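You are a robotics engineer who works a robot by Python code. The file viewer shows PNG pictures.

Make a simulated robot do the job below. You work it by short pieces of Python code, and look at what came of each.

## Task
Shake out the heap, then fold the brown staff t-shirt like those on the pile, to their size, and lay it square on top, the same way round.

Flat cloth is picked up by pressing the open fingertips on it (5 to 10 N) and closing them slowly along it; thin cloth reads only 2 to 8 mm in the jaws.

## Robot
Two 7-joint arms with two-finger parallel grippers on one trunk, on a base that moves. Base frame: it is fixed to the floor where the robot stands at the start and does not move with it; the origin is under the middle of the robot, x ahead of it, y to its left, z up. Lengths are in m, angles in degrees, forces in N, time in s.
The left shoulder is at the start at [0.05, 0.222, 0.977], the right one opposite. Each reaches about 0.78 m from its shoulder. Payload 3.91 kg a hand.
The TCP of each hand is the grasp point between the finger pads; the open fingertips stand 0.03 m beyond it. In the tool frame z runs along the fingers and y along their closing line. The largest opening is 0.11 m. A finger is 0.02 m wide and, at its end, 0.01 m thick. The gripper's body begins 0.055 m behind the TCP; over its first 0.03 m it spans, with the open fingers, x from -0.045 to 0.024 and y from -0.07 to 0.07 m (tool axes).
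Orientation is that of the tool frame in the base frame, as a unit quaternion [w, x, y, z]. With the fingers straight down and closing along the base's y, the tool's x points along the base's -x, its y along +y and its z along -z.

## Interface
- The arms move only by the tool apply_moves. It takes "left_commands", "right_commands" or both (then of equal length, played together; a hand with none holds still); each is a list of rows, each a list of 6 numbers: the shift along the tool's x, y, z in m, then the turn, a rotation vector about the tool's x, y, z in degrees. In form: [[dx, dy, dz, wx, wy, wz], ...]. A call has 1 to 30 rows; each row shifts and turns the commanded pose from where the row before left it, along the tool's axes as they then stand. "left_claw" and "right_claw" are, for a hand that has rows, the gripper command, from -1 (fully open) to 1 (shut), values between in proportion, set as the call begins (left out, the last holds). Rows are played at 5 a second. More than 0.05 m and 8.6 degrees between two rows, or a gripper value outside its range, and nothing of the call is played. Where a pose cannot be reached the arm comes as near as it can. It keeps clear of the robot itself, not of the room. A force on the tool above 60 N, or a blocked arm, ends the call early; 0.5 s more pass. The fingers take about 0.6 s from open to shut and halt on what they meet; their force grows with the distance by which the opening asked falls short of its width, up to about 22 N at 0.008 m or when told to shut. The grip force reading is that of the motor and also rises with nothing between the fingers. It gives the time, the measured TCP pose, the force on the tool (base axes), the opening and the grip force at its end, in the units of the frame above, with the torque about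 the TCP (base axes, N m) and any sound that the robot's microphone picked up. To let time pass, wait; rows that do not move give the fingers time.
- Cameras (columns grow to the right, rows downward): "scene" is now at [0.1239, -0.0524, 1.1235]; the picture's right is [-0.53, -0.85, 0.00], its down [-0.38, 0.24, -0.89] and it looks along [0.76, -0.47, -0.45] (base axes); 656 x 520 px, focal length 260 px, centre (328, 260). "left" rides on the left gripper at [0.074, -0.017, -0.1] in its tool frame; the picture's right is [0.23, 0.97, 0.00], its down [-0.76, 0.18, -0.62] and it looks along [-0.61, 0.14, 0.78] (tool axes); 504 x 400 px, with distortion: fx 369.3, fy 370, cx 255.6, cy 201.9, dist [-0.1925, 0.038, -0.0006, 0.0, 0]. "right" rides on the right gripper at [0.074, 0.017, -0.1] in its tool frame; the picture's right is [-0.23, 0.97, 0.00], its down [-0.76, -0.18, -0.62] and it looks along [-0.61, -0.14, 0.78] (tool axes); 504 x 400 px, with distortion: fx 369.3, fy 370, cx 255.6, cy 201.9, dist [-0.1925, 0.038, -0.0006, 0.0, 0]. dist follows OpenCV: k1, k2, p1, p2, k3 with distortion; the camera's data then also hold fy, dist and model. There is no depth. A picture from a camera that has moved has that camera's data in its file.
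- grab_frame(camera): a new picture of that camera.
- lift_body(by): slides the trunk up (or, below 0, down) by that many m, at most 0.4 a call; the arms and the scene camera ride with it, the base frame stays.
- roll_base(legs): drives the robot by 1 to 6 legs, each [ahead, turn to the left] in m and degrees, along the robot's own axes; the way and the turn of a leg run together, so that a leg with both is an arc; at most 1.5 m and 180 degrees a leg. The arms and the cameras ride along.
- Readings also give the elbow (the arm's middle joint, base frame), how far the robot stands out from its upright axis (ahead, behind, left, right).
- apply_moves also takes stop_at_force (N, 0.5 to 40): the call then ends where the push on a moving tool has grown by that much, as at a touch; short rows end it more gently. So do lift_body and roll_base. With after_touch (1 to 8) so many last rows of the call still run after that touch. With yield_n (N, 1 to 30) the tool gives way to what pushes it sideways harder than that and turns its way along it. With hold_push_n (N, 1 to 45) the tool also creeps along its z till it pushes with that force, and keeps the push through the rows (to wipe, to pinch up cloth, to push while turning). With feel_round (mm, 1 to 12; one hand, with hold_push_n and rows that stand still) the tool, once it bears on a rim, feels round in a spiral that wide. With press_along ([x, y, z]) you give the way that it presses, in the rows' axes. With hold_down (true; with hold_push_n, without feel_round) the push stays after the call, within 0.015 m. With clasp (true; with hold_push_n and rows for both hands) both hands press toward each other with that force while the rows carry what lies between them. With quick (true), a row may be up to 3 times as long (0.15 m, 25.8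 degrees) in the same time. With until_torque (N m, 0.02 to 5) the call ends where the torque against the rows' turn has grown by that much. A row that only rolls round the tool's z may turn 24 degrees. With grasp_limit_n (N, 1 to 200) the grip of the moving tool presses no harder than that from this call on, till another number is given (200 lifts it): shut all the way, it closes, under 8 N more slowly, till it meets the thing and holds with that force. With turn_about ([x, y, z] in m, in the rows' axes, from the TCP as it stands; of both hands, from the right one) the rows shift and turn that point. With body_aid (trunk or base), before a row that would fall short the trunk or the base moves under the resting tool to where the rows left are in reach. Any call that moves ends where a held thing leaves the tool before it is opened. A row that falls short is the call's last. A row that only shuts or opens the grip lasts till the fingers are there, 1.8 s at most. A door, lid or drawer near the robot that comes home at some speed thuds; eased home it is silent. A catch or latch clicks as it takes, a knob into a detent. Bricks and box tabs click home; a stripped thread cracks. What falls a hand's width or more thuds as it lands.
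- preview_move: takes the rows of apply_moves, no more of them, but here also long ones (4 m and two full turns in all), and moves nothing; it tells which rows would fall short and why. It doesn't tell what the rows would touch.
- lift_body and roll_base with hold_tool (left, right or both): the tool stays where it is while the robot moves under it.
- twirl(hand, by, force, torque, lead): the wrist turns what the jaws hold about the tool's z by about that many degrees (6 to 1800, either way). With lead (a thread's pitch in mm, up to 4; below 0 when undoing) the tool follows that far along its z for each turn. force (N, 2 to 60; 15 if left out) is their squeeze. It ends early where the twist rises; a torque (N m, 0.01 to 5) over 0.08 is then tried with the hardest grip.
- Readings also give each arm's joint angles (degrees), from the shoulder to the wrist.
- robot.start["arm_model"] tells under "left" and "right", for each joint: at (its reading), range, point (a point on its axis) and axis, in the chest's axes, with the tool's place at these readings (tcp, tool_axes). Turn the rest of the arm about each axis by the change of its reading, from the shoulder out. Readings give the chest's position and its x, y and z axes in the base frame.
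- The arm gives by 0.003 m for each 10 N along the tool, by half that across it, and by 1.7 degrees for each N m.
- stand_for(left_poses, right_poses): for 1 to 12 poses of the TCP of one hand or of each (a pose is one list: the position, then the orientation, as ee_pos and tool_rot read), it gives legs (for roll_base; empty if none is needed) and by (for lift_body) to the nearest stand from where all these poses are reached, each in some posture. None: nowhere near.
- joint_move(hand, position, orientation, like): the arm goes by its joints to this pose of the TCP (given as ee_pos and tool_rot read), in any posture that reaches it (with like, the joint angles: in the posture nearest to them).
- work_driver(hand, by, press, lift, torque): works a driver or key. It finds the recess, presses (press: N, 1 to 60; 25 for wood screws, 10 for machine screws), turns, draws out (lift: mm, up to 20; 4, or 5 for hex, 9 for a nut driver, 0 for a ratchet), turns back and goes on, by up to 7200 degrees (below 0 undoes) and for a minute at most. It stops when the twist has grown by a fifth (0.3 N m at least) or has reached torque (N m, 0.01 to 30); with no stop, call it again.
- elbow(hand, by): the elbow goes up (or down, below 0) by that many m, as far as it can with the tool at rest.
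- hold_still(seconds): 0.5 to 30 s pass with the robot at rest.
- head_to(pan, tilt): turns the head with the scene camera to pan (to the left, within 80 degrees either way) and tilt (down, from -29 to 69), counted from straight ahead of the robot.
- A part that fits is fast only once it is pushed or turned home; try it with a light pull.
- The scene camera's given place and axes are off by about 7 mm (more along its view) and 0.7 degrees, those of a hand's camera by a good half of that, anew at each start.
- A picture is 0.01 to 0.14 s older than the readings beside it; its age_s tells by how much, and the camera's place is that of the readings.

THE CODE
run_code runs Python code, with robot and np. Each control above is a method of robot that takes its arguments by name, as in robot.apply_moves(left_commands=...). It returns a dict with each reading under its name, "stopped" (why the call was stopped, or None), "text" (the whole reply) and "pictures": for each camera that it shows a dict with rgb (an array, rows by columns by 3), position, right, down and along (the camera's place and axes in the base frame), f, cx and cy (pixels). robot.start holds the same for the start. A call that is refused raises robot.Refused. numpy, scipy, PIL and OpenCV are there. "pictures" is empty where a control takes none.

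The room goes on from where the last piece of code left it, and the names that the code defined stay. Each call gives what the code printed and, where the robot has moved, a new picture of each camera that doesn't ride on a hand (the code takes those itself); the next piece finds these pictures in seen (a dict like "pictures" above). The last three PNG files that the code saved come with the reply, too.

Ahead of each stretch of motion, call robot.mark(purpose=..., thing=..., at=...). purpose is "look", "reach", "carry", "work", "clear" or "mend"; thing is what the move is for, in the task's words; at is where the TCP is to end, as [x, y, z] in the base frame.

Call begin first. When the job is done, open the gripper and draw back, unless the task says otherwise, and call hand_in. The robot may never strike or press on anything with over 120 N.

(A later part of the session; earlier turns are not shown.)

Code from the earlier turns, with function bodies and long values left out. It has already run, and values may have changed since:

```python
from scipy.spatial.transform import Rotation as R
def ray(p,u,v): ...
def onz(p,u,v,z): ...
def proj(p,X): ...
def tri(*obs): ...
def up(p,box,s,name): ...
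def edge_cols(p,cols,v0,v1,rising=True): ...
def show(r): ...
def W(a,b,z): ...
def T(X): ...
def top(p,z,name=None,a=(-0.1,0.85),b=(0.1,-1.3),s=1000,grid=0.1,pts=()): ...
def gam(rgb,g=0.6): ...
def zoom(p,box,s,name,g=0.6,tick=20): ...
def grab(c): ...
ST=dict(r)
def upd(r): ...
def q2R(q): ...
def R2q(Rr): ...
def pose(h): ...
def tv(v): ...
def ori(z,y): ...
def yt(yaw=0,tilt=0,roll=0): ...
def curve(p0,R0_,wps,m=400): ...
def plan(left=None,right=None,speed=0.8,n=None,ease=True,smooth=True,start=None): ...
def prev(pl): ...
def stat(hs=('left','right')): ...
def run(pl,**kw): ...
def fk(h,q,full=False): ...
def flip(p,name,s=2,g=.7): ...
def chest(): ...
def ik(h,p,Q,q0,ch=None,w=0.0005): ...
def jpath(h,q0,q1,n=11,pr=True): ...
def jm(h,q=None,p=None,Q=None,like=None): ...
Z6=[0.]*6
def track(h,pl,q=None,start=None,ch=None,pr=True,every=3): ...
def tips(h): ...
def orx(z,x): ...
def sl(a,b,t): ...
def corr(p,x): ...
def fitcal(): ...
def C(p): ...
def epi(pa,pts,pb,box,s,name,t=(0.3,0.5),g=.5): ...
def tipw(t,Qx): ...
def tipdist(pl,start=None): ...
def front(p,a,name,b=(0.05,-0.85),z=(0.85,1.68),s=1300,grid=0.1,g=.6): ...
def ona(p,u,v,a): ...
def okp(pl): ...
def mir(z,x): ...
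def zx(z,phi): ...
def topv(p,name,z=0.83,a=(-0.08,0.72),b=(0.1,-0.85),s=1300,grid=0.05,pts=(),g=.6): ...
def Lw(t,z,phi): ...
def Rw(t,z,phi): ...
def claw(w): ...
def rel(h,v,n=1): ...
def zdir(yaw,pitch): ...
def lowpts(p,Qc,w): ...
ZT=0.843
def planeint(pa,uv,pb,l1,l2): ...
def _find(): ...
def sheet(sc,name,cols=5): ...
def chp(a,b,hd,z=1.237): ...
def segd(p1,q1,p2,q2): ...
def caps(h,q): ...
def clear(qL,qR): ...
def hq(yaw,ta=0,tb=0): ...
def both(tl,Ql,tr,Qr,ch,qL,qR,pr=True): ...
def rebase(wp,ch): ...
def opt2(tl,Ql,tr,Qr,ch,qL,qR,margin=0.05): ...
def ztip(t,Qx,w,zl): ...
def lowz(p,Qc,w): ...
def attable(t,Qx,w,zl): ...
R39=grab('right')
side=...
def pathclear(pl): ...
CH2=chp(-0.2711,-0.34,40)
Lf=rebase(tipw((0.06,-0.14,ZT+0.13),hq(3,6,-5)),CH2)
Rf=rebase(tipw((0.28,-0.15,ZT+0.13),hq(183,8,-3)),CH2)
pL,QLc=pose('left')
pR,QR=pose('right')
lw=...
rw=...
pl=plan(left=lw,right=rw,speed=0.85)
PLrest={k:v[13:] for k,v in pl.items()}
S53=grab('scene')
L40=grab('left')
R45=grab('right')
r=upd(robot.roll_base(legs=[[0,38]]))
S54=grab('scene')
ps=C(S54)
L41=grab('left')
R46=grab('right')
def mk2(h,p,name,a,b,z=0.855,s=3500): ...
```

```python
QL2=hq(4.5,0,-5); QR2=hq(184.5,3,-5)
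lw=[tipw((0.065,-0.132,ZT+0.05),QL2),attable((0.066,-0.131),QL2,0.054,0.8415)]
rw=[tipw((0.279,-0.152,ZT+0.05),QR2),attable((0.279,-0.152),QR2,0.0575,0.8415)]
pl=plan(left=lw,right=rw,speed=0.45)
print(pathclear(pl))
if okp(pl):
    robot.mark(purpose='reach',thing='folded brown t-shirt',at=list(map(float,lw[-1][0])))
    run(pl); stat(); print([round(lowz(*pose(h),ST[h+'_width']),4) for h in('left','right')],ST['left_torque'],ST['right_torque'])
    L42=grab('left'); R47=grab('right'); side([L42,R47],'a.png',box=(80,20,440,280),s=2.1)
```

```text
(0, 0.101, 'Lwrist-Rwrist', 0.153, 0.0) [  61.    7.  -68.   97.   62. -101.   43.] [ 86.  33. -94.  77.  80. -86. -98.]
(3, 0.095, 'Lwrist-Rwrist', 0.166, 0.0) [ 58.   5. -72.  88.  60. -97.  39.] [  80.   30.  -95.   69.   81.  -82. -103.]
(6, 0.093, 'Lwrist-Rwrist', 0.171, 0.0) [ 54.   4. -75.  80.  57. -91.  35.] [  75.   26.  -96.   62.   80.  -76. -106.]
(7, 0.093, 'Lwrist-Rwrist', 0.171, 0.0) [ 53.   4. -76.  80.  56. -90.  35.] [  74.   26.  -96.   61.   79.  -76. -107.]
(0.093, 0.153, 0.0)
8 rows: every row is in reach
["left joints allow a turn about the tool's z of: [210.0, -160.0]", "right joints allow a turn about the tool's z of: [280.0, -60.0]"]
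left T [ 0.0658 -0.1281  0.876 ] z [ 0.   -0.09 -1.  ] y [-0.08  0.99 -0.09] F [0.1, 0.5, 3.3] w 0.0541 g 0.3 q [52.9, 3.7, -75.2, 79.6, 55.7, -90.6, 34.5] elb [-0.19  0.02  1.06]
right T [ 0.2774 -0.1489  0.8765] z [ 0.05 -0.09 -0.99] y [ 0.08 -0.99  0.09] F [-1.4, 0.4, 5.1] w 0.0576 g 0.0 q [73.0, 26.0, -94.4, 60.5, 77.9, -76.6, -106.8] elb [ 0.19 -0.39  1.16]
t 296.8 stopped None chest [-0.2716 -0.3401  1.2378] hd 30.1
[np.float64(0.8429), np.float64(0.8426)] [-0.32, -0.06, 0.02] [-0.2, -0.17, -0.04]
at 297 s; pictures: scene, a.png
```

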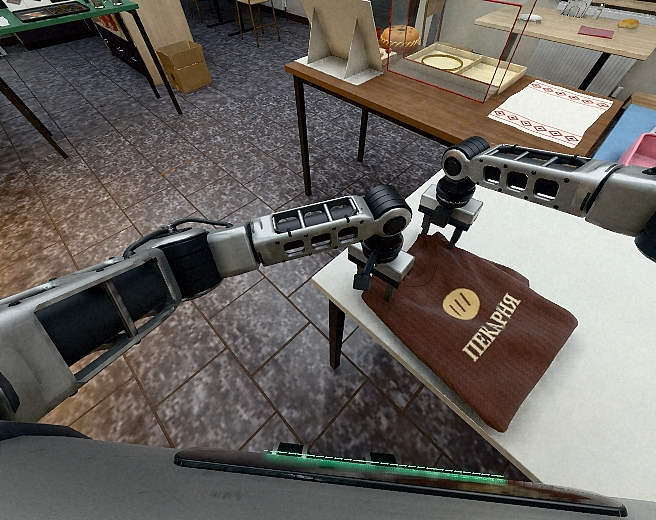

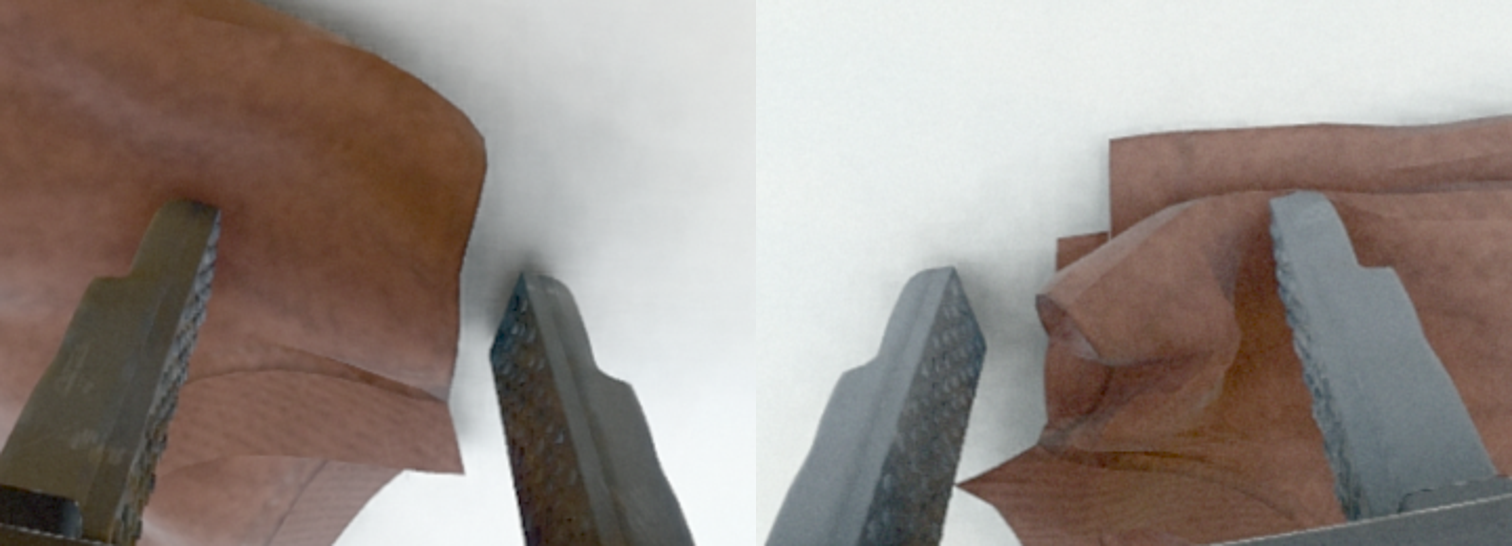

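```python
run({'left_commands':rel('left',(0,0,-0.0035),2),'right_commands':rel('right',(0,0,-0.003),2)}); stat(); print([round(lowz(*pose(h),ST[h+'_width']),4) for h in('left','right')],ST['left_torque'],ST['right_torque'])
fl,fr=ST['left_force'][2],ST['right_force'][2]
if 5<fl<16 and 5<fr<16:
    run({'left_commands':[Z6]*5,'right_commands':[Z6]*5},left_claw=1,right_claw=1,grasp_limit_n=22); stat()
L43=grab('left'); R48=grab('right'); side([L43,R48],'a.png',box=(80,20,440,280),s=2.1)
```

```text
["left joints allow a turn about the tool's z of: [210.0, -160.0]", "right joints allow a turn about the tool's z of: [280.0, -60.0]"]
left T [ 0.066  -0.1284  0.8751] z [ 0.   -0.09 -1.  ] y [-0.08  0.99 -0.09] F [-0.1, 1.5, 6.7] w 0.054 g 0.0 q [52.8, 3.6, -75.2, 79.3, 55.8, -90.4, 34.2] elb [-0.19  0.02  1.06]
right T [ 0.2773 -0.1487  0.8756] z [ 0.05 -0.09 -0.99] y [ 0.08 -0.99  0.09] F [-1.3, 0.0, 8.0] w 0.0577 g 0.8 q [72.9, 25.8, -94.4, 60.1, 77.8, -76.5, -106.9] elb [ 0.18 -0.39  1.16]
t 297.3 stopped None chest [-0.2722 -0.3402  1.2378] hd 30.1
[np.float64(0.8419), np.float64(0.8417)] [-0.4, -0.04, -0.03] [-0.29, -0.16, 0.05]
["left joints allow a turn about the tool's z of: [210.0, -160.0]", "right joints allow a turn about the tool's z of: [280.0, -60.0]"]
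left T [ 0.0663 -0.129   0.8756] z [ 0.   -0.09 -1.  ] y [-0.07  0.99 -0.09] F [1.5, -0.4, 6.8] w 0.0049 g 21.8 q [52.9, 3.5, -75.2, 79.1, 55.9, -90.4, 33.9] elb [-0.19  0.02  1.06]
right T [ 0.2779 -0.1492  0.878 ] z [ 0.05 -0.08 -1.  ] y [ 0.08 -0.99  0.09] F [-1.9, -2.5, 10.1] w 0.0087 g 10.8 q [74.0, 26.2, -96.3, 60.7, 79.4, -75.5, -106.8] elb [ 0.19 -0.39  1.16]
t 303.3 stopped None chest [-0.2722 -0.3406  1.2378] hd 30.1
at 304 s; pictures: scene, a.png
```

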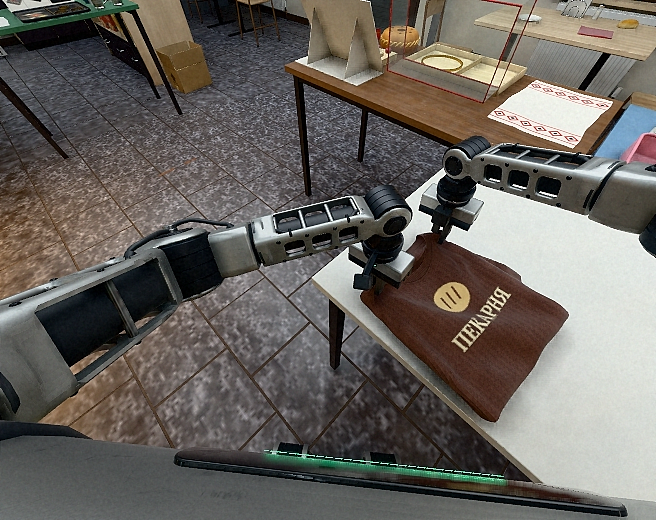

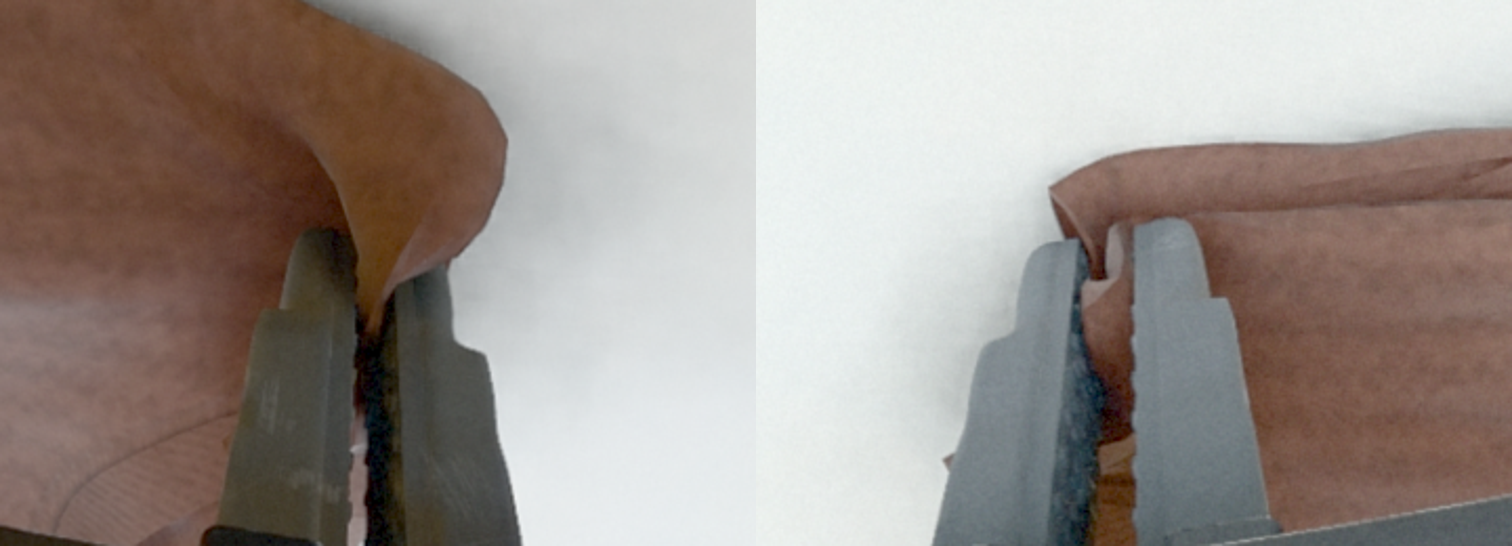

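```python
lw=[tipw((0.066,-0.131,ZT+0.02),QL2),tipw((0.067,-0.133,ZT+0.075),hq(4.5,2,-7))]
rw=[tipw((0.279,-0.152,ZT+0.02),QR2),tipw((0.279,-0.153,ZT+0.075),hq(184.5,4,-5))]
pl=plan(left=lw,right=rw,speed=0.3)
if okp(pl):
    robot.mark(purpose='carry',thing='folded brown t-shirt',at=list(map(float,lw[-1][0])))
    run(pl,left_claw=1,right_claw=1); stat()
    S55=grab('scene'); L44=grab('left'); R49=grab('right'); side([L44,R49],'a.png',box=(0,0,504,300),s=1.6)
    zoom(S55,(320,170,600,450),3.8,'b.png',g=0.5)
```

```text
7 rows: every row is in reach
["left joints allow a turn about the tool's z of: [210.0, -150.0]", "right joints allow a turn about the tool's z of: [280.0, -70.0]"]
left T [ 0.066  -0.1281  0.9438] z [ 0.03 -0.12 -0.99] y [-0.08  0.99 -0.12] F [0.2, -0.4, -0.4] w 0.0048 g 21.7 q [57.4, 5.6, -70.6, 87.9, 61.0, -96.7, 38.3] elb [-0.19  0.03  1.08]
right T [ 0.2768 -0.1506  0.9427] z [ 0.07 -0.09 -0.99] y [ 0.08 -0.99  0.09] F [0.2, 1.0, -0.1] w 0.0072 g 7.3 q [80.0, 30.2, -94.0, 69.6, 80.2, -83.0, -103.4] elb [ 0.2  -0.41  1.19]
t 307.5 stopped None chest [-0.271  -0.3398  1.2376] hd 30.1
at 308 s; pictures: scene, a.png, b.png
```

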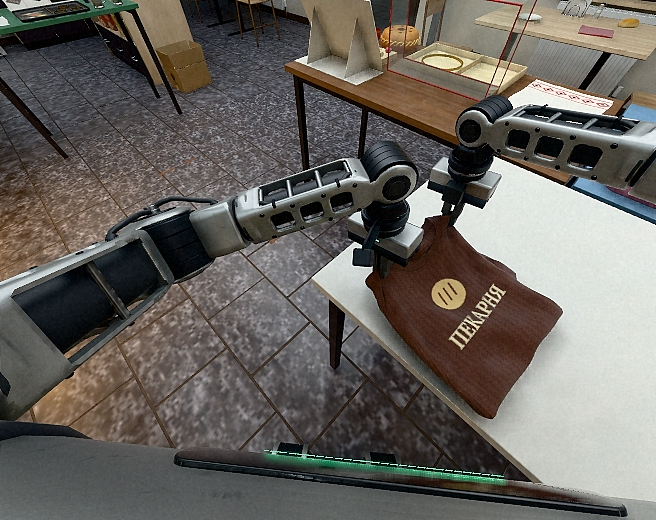

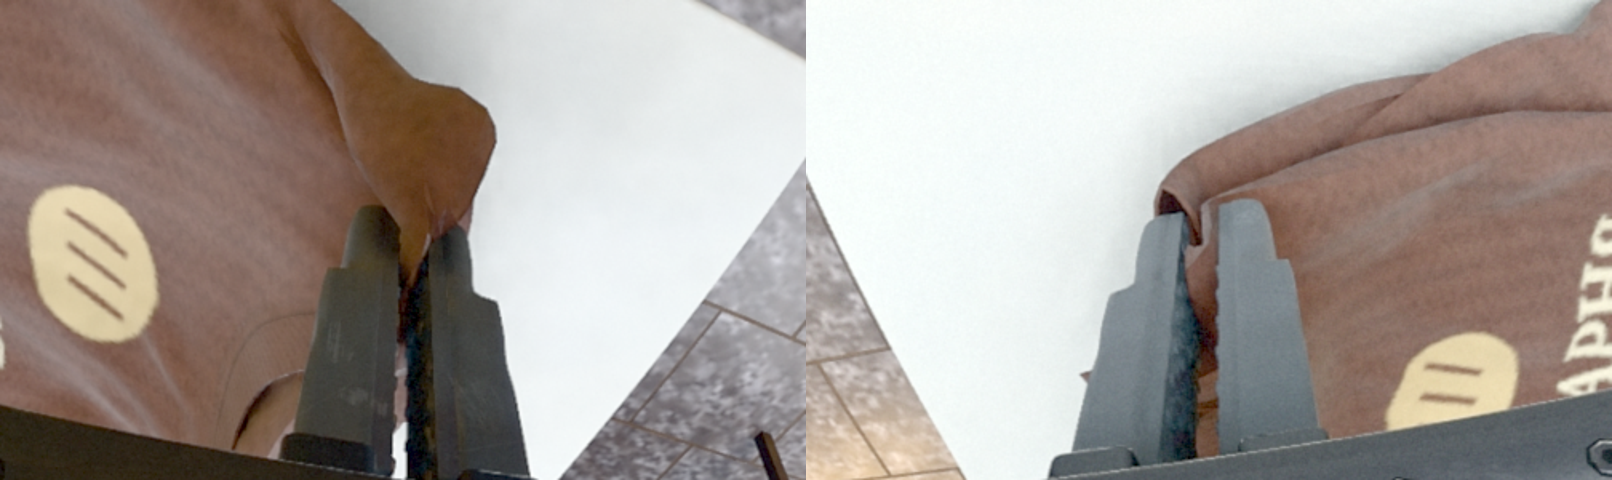

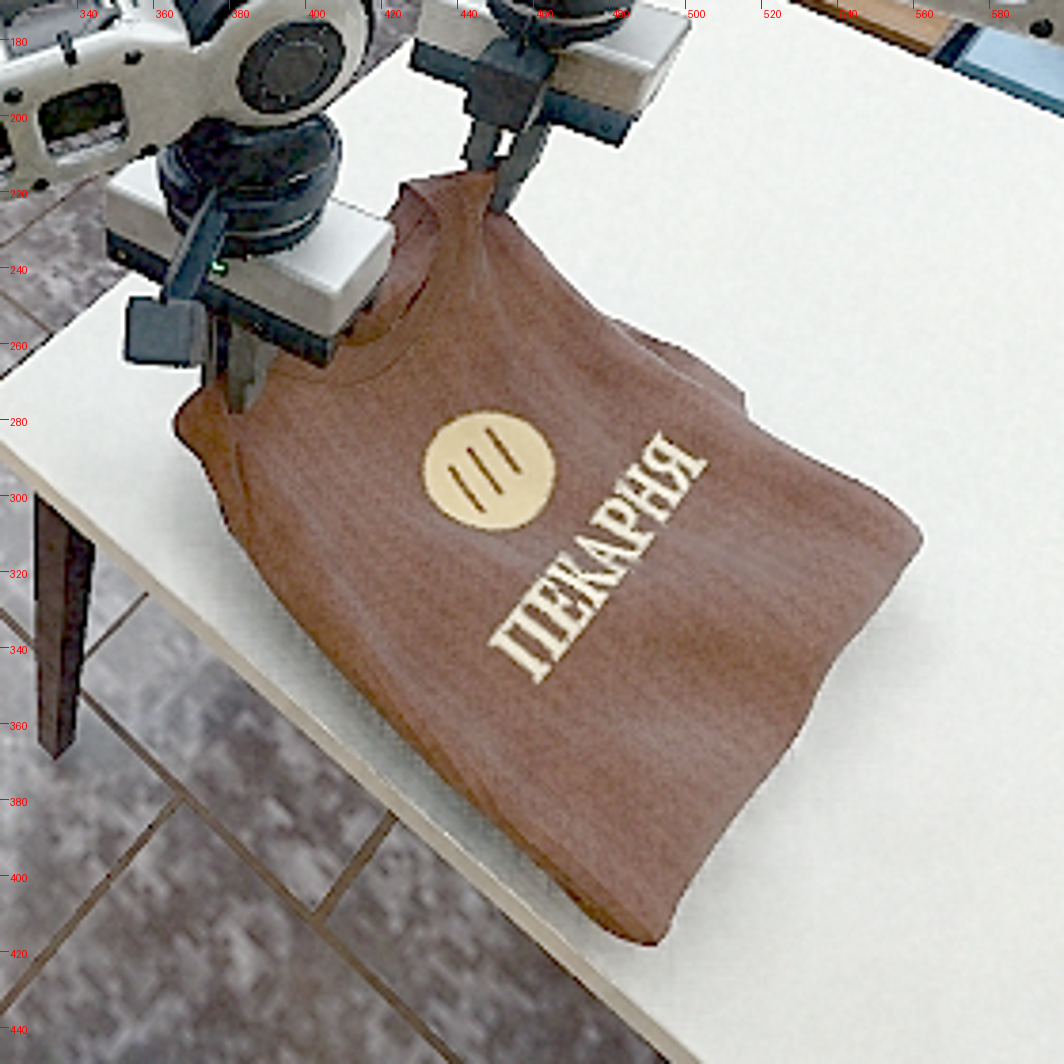

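```python
print(proj(L44,W(0.048,-0.105,0.846)),proj(L44,W(0.1,-0.105,0.846)),proj(C(S55),W(0.048,-0.105,0.846)))
run({'right_commands':[Z6]*3},right_claw=1,grasp_limit_n=20); stat(('right',))
zoom(grab('left'),(100,0,420,200),3,'a.png',g=0.5)
```

```text
[[327.6348  72.5569]] [[292.9051 149.7152]] [[360.4347 287.6858]]
["right joints allow a turn about the tool's z of: [280.0, -70.0]"]
right T [ 0.2762 -0.1504  0.9422] z [ 0.07 -0.09 -0.99] y [ 0.08 -0.99  0.09] F [0.1, 1.1, -0.2] w 0.0072 g 7.6 q [80.0, 30.1, -94.0, 69.6, 80.2, -83.0, -103.3] elb [ 0.2  -0.41  1.19]
t 308.8 stopped None chest [-0.271  -0.3399  1.2376] hd 30.1
at 309 s; pictures: scene, a.png
```

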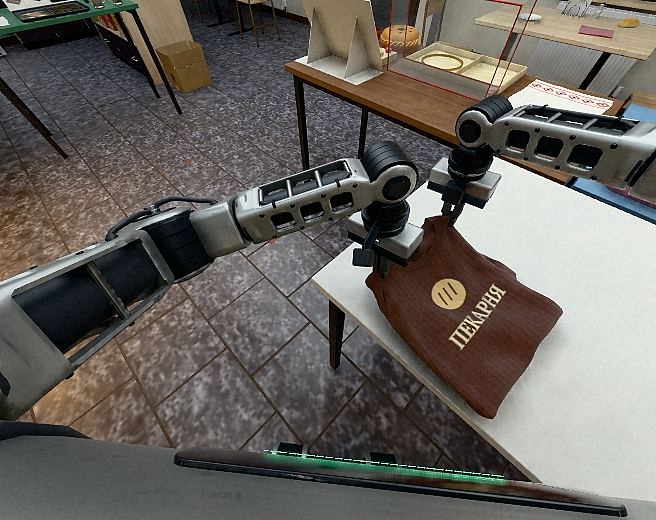

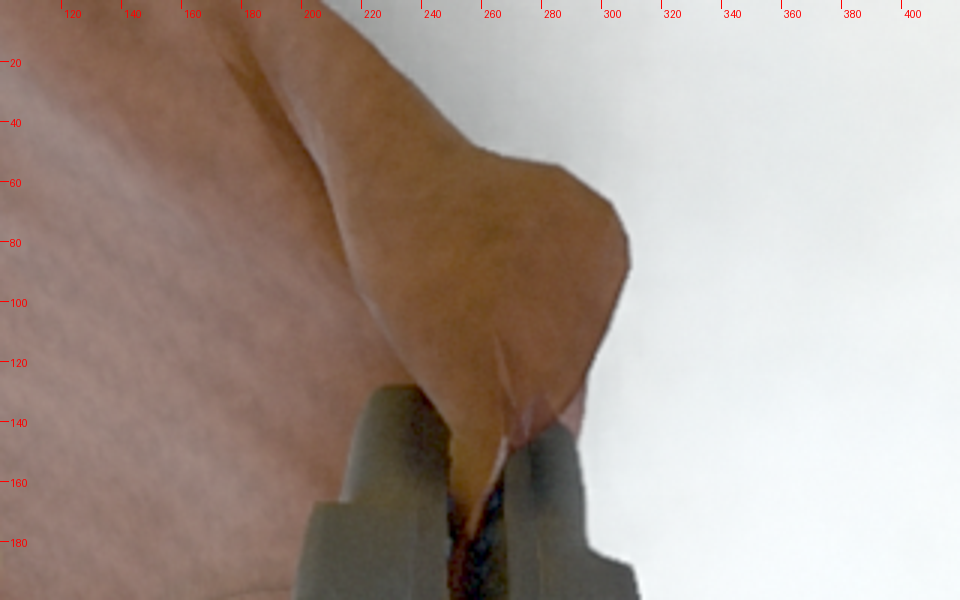

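```python
PC=dict(nl=np.array([0.168,-0.713]),fl=np.array([0.425,-0.796]),fr=np.array([0.33,-1.10]),nr=np.array([0.072,-1.018]))
pu=np.array([np.cos(np.radians(-17.5)),np.sin(np.radians(-17.5))]); pv=np.array([pu[1],-pu[0]])  # pu: near->far, pv: fold->collar
P0=(PC['nl']+PC['fl'])/2; print(pu,pv,P0)
def pp(u,v,z,P=None): x=(P0 if P is None else P)+u*pu+v*pv; return (x[0],x[1],z)
def hp(yaw,tu,tv_): t=tu*pu+tv_*pv; return hq(yaw,t[0],t[1])
YL=4.5-202; YR=184.5-202
for base in ((-0.21,-0.75,-35),(-0.21,-0.82,-30),(-0.21,-0.8,-42)):
    print('base',base); ch=chp(*base); qa=[80,10,-70,80,70,-80,-90]; qb=[90,0,-80,90,90,-80,60]
    for v,z,(lu,lv),(ru,rv) in ((0.0,1.2,(12,10),(0,-25)),(0.10,1.09,(10,10),(0,-15)),(0.2,0.99,(10,10),(0,-8)),(0.295,0.895,(12,10),(0,-5))):
        print(v,end=' '); qa,qb=opt2(pp(0.106,v,z),hp(YL,lu,lv),pp(-0.106,v,z),hp(YR,ru,rv),ch,qa,qb)
```

```text
[ 0.9537 -0.3007] [-0.3007 -0.9537] [ 0.2965 -0.7545]
base (-0.21, -0.75, -35)
0.0 L [  99.   54.  -69.   83.   90. -103. -133.] R [118. -17. -89.  66. 128. -71.  65.] err 0.0 0.0 0.058 Lfore-Rbody 0.128 Rcam-chest
0.1 L [  88.   44.  -75.   86.   85.  -90. -122.] R [109.  -4. -97.  85. 115. -69.  68.] err 0.0 0.0 0.079 Lfore-Rbody 0.131 Rcam-chest
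0.2 L [  82.   29.  -83.   76.   78.  -78. -116.] R [  99.    8. -105.   95.  101.  -68.   67.] err 0.0 0.0 0.076 Lwrist-Rwrist 0.148 Rcam-trunk
0.295 L [  75.    8.  -89.   52.   73.  -66. -116.] R [  88.   19. -111.   96.   89.  -64.   60.] err 0.0 0.0 0.066 Lwrist-Rwrist 0.176 Rcam-trunk
base (-0.21, -0.82, -30)
0.0 L [  99.   57.  -69.   83.   92. -103. -139.] R [120. -21. -90.  64. 128. -67.  72.] err 0.002 1.8 0.048 Lfore-Rbody 0.109 Rcam-chest
0.1 L [  88.   49.  -75.   90.   87.  -90. -127.] R [111. -10. -98.  84. 115. -67.  77.] err 0.0 0.0 0.071 Lfore-Rbody 0.105 Rcam-chest
0.2 L [  82.   34.  -84.   84.   79.  -77. -118.] R [ 100.    3. -106.   98.  100.  -66.   79.] err 0.0 0.0 0.076 Lwrist-Rwrist 0.123 Rcam-trunk
0.295 L [  75.   16.  -90.   67.   71.  -66. -113.] R [  90.   15. -113.  102.   86.  -62.   75.] err 0.0 0.0 0.066 Lwrist-Rwrist 0.132 Rcam-trunk
base (-0.21, -0.8, -42)
0.0 L [ 115.   75.  -87.   93.   97. -101. -135.] R [121. -21. -90.  72. 130. -52.  67.] err 0.015 11.6 0.056 Lup-Rcam 0.066 Rcam-chest
0.1 L [ 102.   66.  -92.  100.   93.  -84. -122.] R [104. -20. -90.  74. 110. -75.  69.] err 0.0 0.0 0.079 Lup-Rcam 0.082 Rcam-chest
0.2 L [  90.   50.  -97.   94.   84.  -71. -110.] R [ 93.  -7. -98.  87.  96. -74.  68.] err 0.0 0.0 0.076 Lwrist-Rwrist 0.128 Rcam-trunk
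0.295 L [  81.   31. -101.   78.   76.  -60. -103.] R [  82.    6. -105.   91.   84.  -70.   62.] err 0.0 0.0 0.066 Lwrist-Rwrist 0.144 Rcam-trunk
at 309 s; pictures: none, as the robot has not moved
```

```python
SP=0.1068
def pair(c,z,dpsi,lead=(0,0),inw=(0,0),s=SP,dz=0):
    "L,R poses; dpsi = turn since the pinch; lead = lean of the fingers toward the collar side; inw = lean along L->R"
    th=np.radians(-5.4+dpsi); u=np.array([np.cos(th),np.sin(th)]); v=np.array([-u[1],u[0]]); c=np.array(c,float); o=[]
    for i,(sg,yw) in enumerate(((-1,4.5),(1,184.5))):
        t=inw[i]*u+lead[i]*v; x=c+sg*s*u
        o.append(tipw((x[0],x[1],z+sg*dz),hq(yw+dpsi,t[0],t[1])))
    return o
ks=[pair((0.175,-0.148),ZT+0.17,0,(0,0),(4,7)),pair((0.172,-0.152),ZT+0.275,-6,(6,8),(8,10)),pair((0.135,-0.135),ZT+0.35,-28,(16,16),(8,4)),pair((0.05,-0.075),ZT+0.375,-62,(24,22),(4,-4))]
pl=plan(left=[k[0] for k in ks],right=[k[1] for k in ks],speed=0.55); print(tipdist(pl))
print(pathclear(pl))
if okp(pl):
    robot.mark(purpose='carry',thing='folded brown t-shirt',at=list(map(float,ks[-1][0][0])))
    run(pl); stat()
    S56=grab('scene'); zoom(S56,(150,30,520,400),2.8,'a.png',g=0.5)
    L45=grab('left'); R50=grab('right'); side([L45,R50],'b.png',box=(0,0,504,300),s=1.6)
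```

```text
[0.212 0.212 0.212 0.213 0.214 0.214 0.214 0.214 0.213 0.212 0.212 0.212 0.213 0.214 0.214 0.214 0.214 0.213 0.213 0.213 0.213 0.214]
(0, 0.095, 'Lwrist-Rwrist', 0.168, 0.0) [ 58.   5. -70.  89.  61. -98.  39.] [  81.   31.  -94.   71.   80.  -84. -103.]
(3, 0.092, 'Lwrist-Rwrist', 0.156, 0.0) [  65.    2.  -68.   93.   64. -107.   45.] [  88.   36.  -91.   79.   82.  -88. -100.]
(6, 0.094, 'Lwrist-Rwrist', 0.148, 0.0) [  76.    1.  -65.   96.   70. -113.   47.] [ 95.  41. -87.  87.  84. -93. -95.]
(9, 0.099, 'Lwrist-Rwrist', 0.148, 0.0) [  88.    3.  -65.   97.   78. -113.   41.] [101.  45. -83.  93.  87. -97. -85.]
(12, 0.11, 'Lwrist-Rwrist', 0.168, 0.0) [  95.   10.  -64.  101.   82. -113.   26.] [ 105.   47.  -79.  101.   92. -100.  -66.]
(15, 0.117, 'Lwrist-Rwrist', 0.177, 0.0) [  95.   18.  -61.  105.   83. -112.    9.] [ 108.   47.  -77.  109.   94. -102.  -44.]
(18, 0.119, 'Lwrist-Rwrist', 0.178, 0.0) [  94.   27.  -58.  108.   83. -109.  -11.] [ 112.   42.  -77.  115.   96. -103.  -18.]
(21, 0.123, 'Lwrist-Rwrist', 0.141, 0.0) [  92.   33.  -55.  108.   84. -107.  -26.] [ 115.   34.  -77.  118.   98. -104.    2.]
(0.092, 0.141, 0.0)
22 rows: every row is in reach
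["left joints allow a turn about the tool's z of: [140.0, -200.0]", "right joints allow a turn about the tool's z of: [170.0, -170.0]"]
left T [-0.0031  0.0208  1.2455] z [ 0.4   0.1  -0.91] y [0.76 0.52 0.39] F [1.5, 0.0, -0.7] w 0.0047 g 22.1 q [104.0, 38.0, -70.9, 108.4, 92.2, -95.4, -25.6] elb [-0.3   0.14  1.3 ]
right T [ 0.081  -0.1799  1.2461] z [ 0.32  0.21 -0.92] y [-0.78 -0.5  -0.38] F [0.3, -1.9, 0.3] w 0.0069 g 6.5 q [118.5, 35.0, -81.5, 118.2, 100.0, -101.0, 1.2] elb [ 0.18 -0.45  1.36]
t 314.6 stopped None chest [-0.271  -0.3398  1.2382] hd 30.1
at 315 s; pictures: scene, a.png, b.png
```

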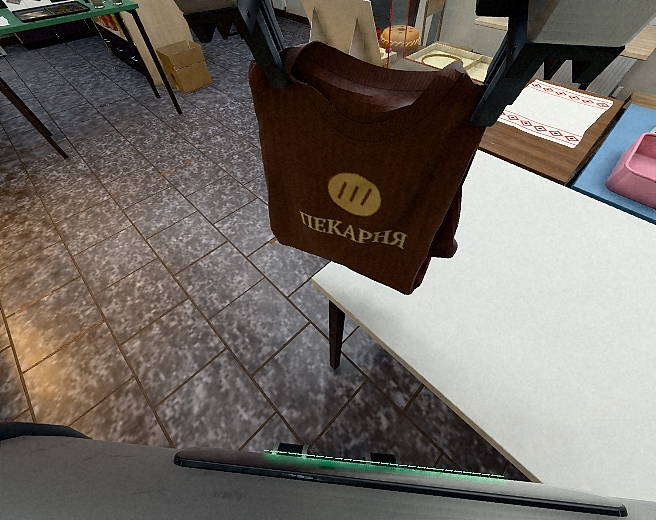

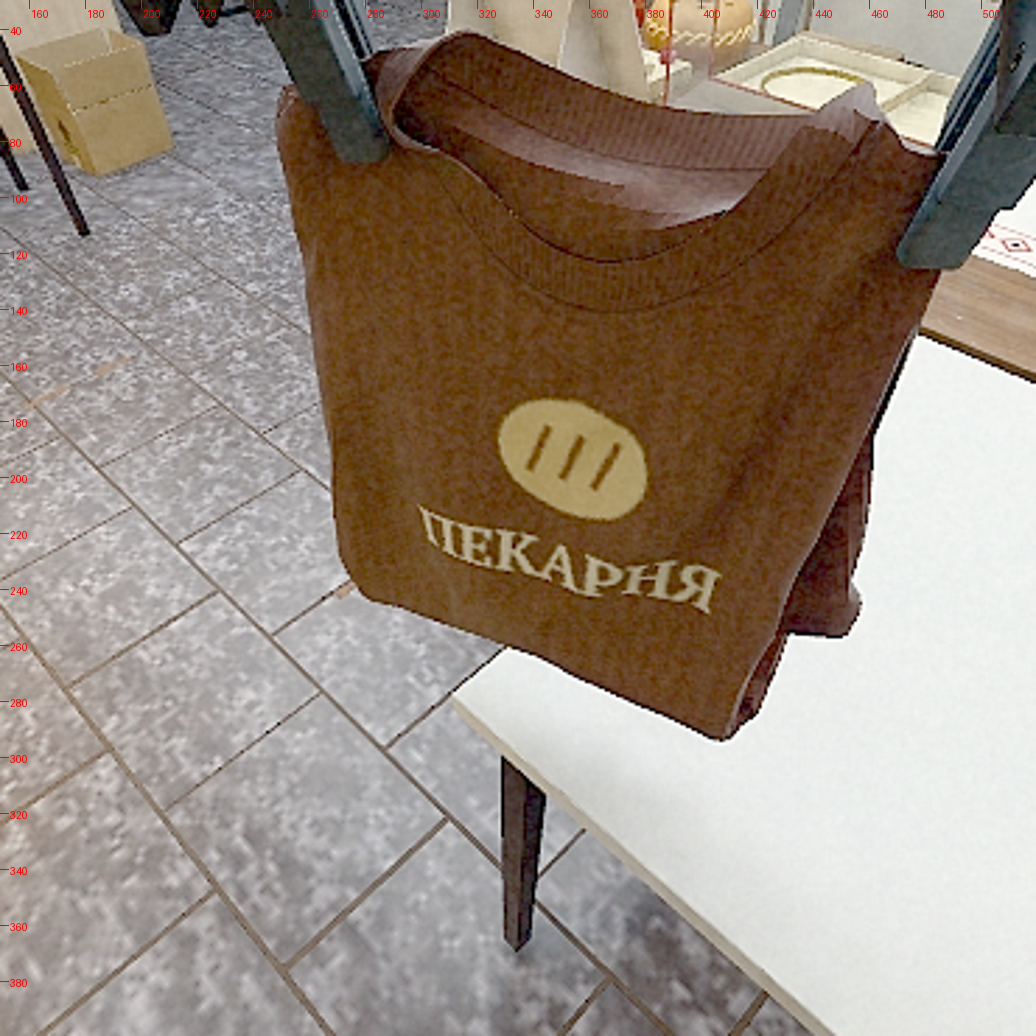

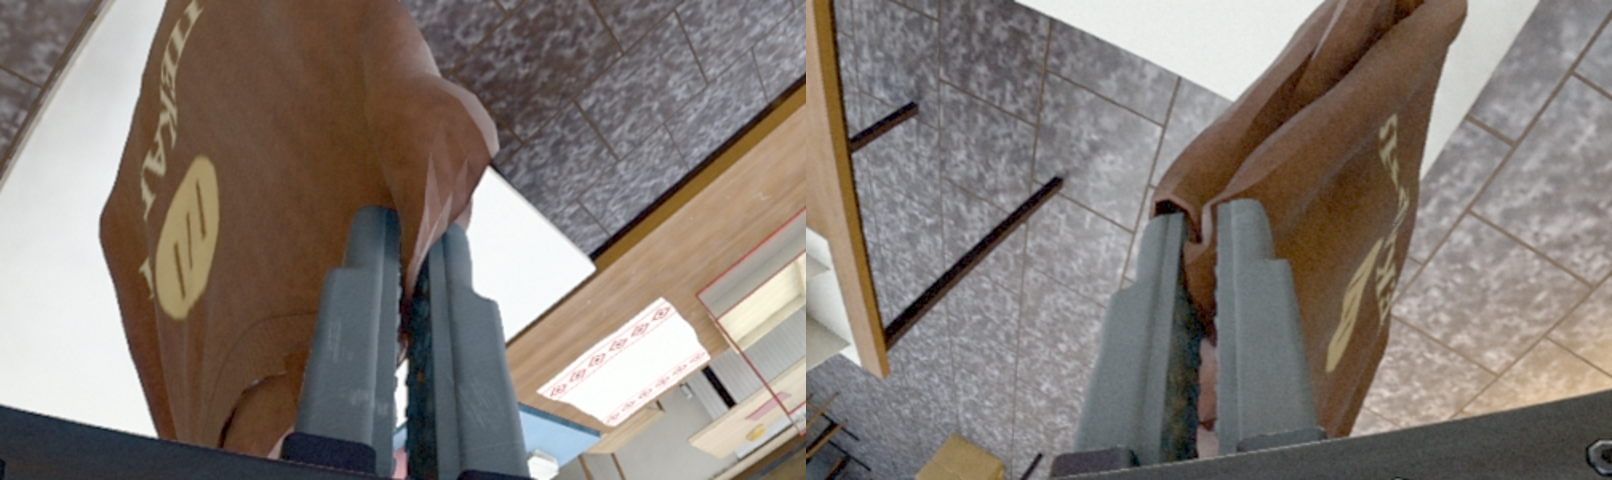

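```python
robot.mark(purpose='carry',thing='folded brown t-shirt',at=list(map(float,W(0.19,-0.73,1.24))))
r=upd(robot.roll_base(legs=[[0,-80]])); print(r['stopped']); 
upd(robot.head_to(pan=-60,tilt=45)); stat(); print(ST['stands out'])
```

```text
None
left T [ 0.1247 -0.5523  1.2451] z [ 0.15 -0.38 -0.91] y [ 0.62 -0.68  0.39] F [0.5, -1.7, -0.5] w 0.0046 g 22.3 q [103.9, 37.9, -70.8, 108.5, 92.2, -95.4, -25.5] elb [ 0.2  -0.24  1.3 ]
right T [-0.0603 -0.665   1.2457] z [ 0.25 -0.29 -0.92] y [-0.61  0.69 -0.38] F [-2.2, -1.2, 0.0] w 0.0066 g 6.7 q [118.4, 35.0, -81.5, 118.1, 99.9, -100.9, 1.0] elb [-0.31 -0.8   1.36]
t 321.0 stopped None chest [-0.271  -0.3399  1.2382] hd -51.3
[0.47, 0.29, 0.46, 0.44]
at 321 s; pictures: scene
```

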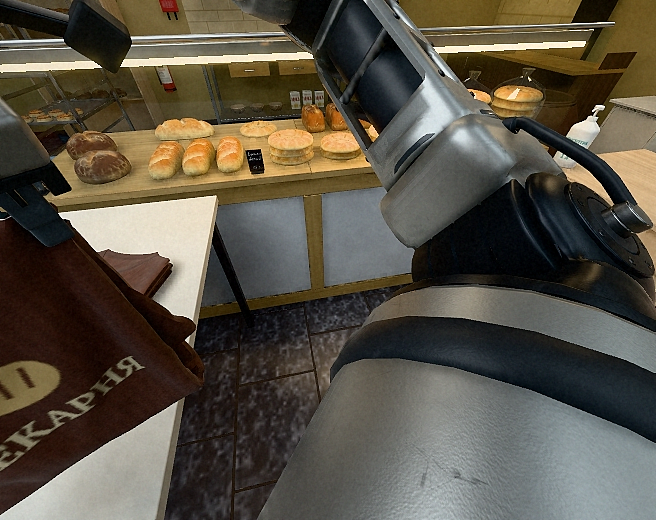

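```python
S57=grab('scene'); ps=C(S57)
for uv in ((563,165),(600,152),(655,150),(655,215),(568,182)):
    print(uv,[T(onz(ps,*uv,z)).round(2) for z in(0.75,0.9)])
for uv in ((250,325),(200,318),(410,283),(265,490),(300,420)): print(uv,T(onz(ps,*uv,0)).round(2))
```

```text
(563, 165) [array([-1.67, -1.48,  0.75]), array([-1.32, -1.23,  0.9 ])]
(600, 152) [array([-1.99, -1.57,  0.75]), array([-1.56, -1.3 ,  0.9 ])]
(655, 150) [array([-2.31, -1.53,  0.75]), array([-1.8 , -1.27,  0.9 ])]
(655, 215) [array([-1.66, -1.04,  0.75]), array([-1.32, -0.89,  0.9 ])]
(568, 182) [array([-1.55, -1.33,  0.75]), array([-1.23, -1.11,  0.9 ])]
(250, 325) [ 0.05 -1.34  0.  ]
(200, 318) [ 0.35 -1.45  0.  ]
(410, 283) [-1.   -1.46  0.  ]
(265, 490) [-0.01 -0.58  0.  ]
(300, 420) [-0.18 -0.79  0.  ]
at 323 s; pictures: none, as the robot has not moved
```

```python
upd(robot.head_to(pan=12,tilt=52))
robot.mark(purpose='carry',thing='folded brown t-shirt',at=list(map(float,W(0.19,-0.73,1.24))))
r=upd(robot.roll_base(legs=[[0,-39.7],[0.42,0],[0,48]])); print(r['stopped']); stat()
S58=grab('scene'); ps=C(S58); L46=grab('left'); R51=grab('right')
topv(ps,'a.png',z=0.878,a=(-0.05,0.55),b=(-0.55,-1.25),s=1500,pts=list(PC.values()))
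side([L46,R51],'b.png',box=(0,0,504,300),s=1.6)
```

```text
None
left T [ 0.2191 -0.9031  1.2452] z [ 0.21 -0.35 -0.91] y [ 0.72 -0.57  0.39] F [-0.1, -1.0, -1.1] w 0.0046 g 21.9 q [103.9, 37.9, -70.8, 108.5, 92.0, -95.5, -25.2] elb [ 0.25 -0.58  1.3 ]
right T [ 0.0526 -1.0418  1.2451] z [ 0.29 -0.25 -0.92] y [-0.71  0.6  -0.38] F [-0.7, 0.1, 1.3] w 0.0064 g 5.6 q [118.3, 35.0, -81.5, 118.2, 99.8, -100.9, 1.2] elb [-0.18 -1.22  1.36]
t 331.7 stopped None chest [-0.204  -0.7523  1.2382] hd -42.9
at 332 s; pictures: scene, a.png, b.png
```

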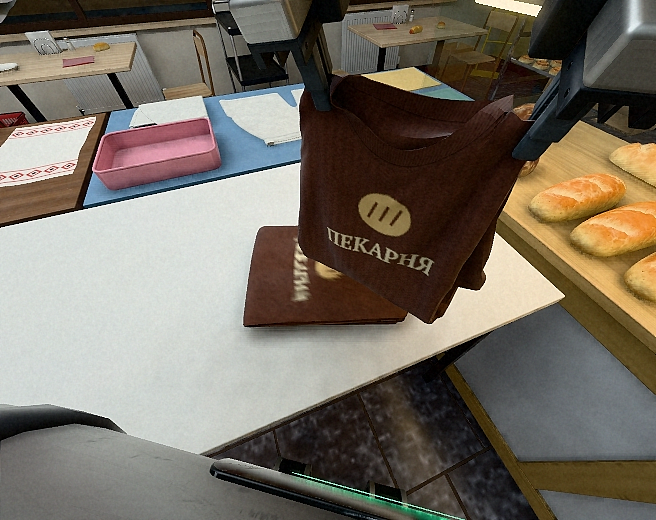

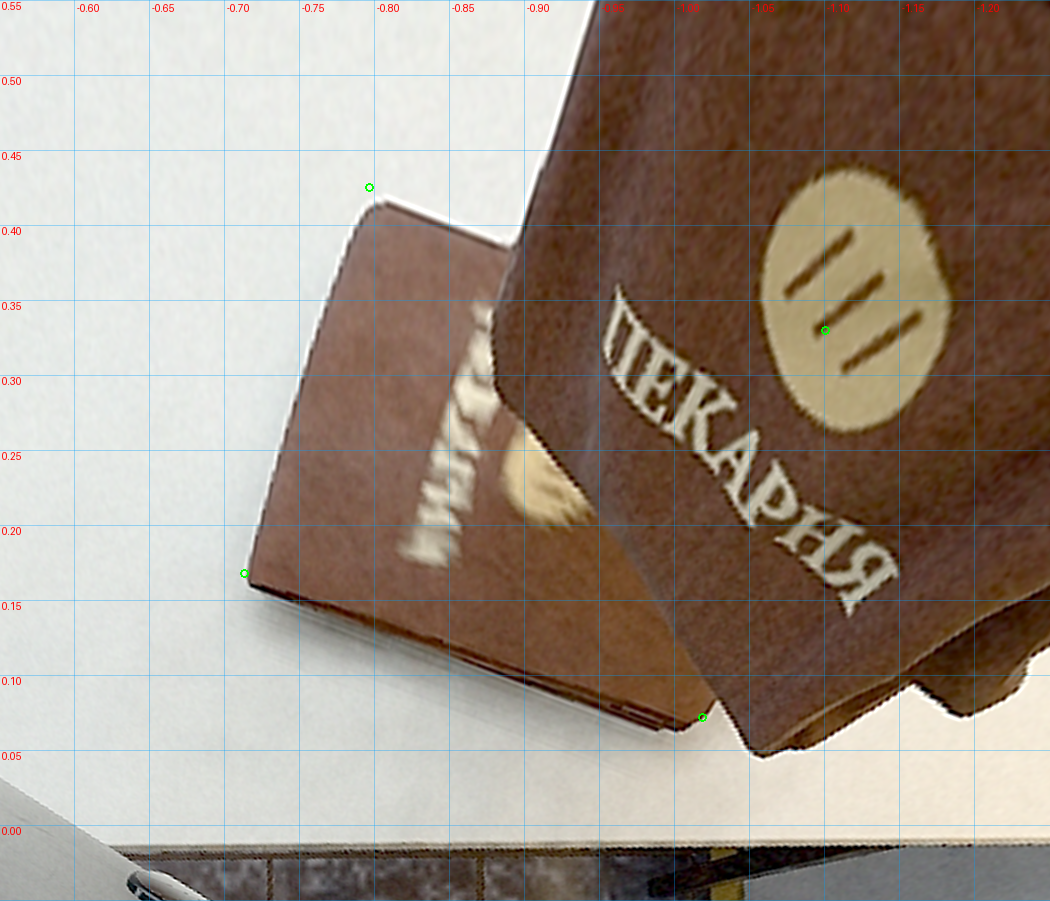

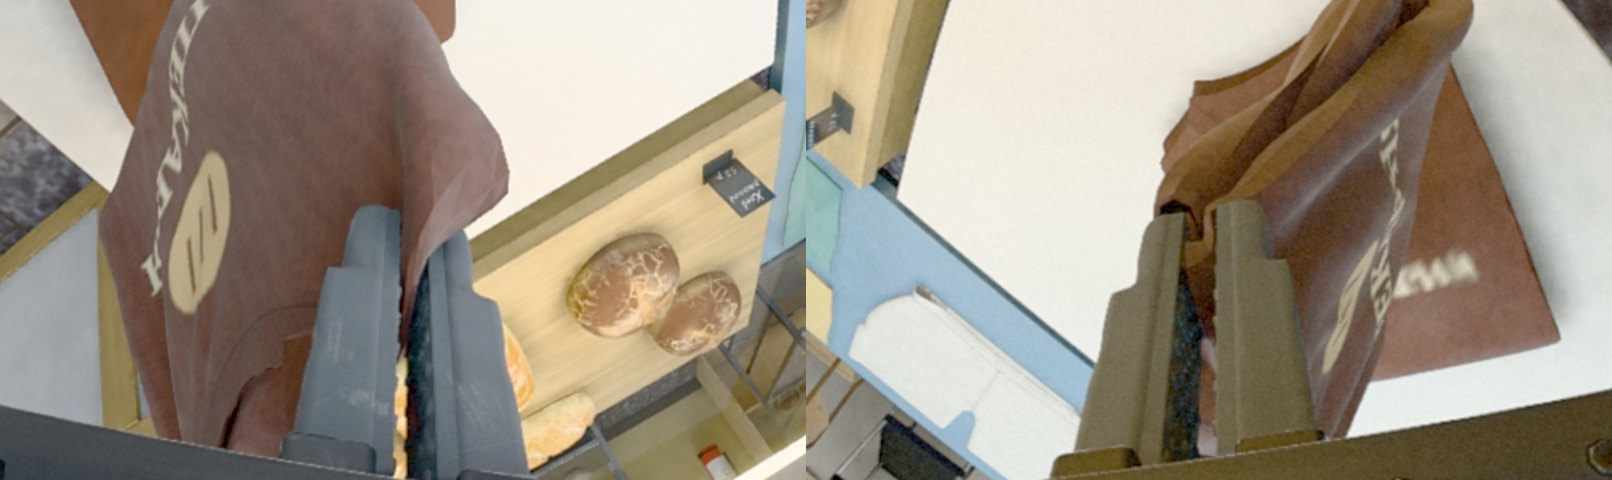

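```python
zoom(R39,(0,120,140,300),6,'a.png',tick=10); zoom(R51,(330,0,504,260),4,'b.png',tick=10); zoom(ps,(230,200,500,340),4.6,'c.png',tick=10)
```

```text
at 332 s; pictures: a.png, b.png, c.png
```

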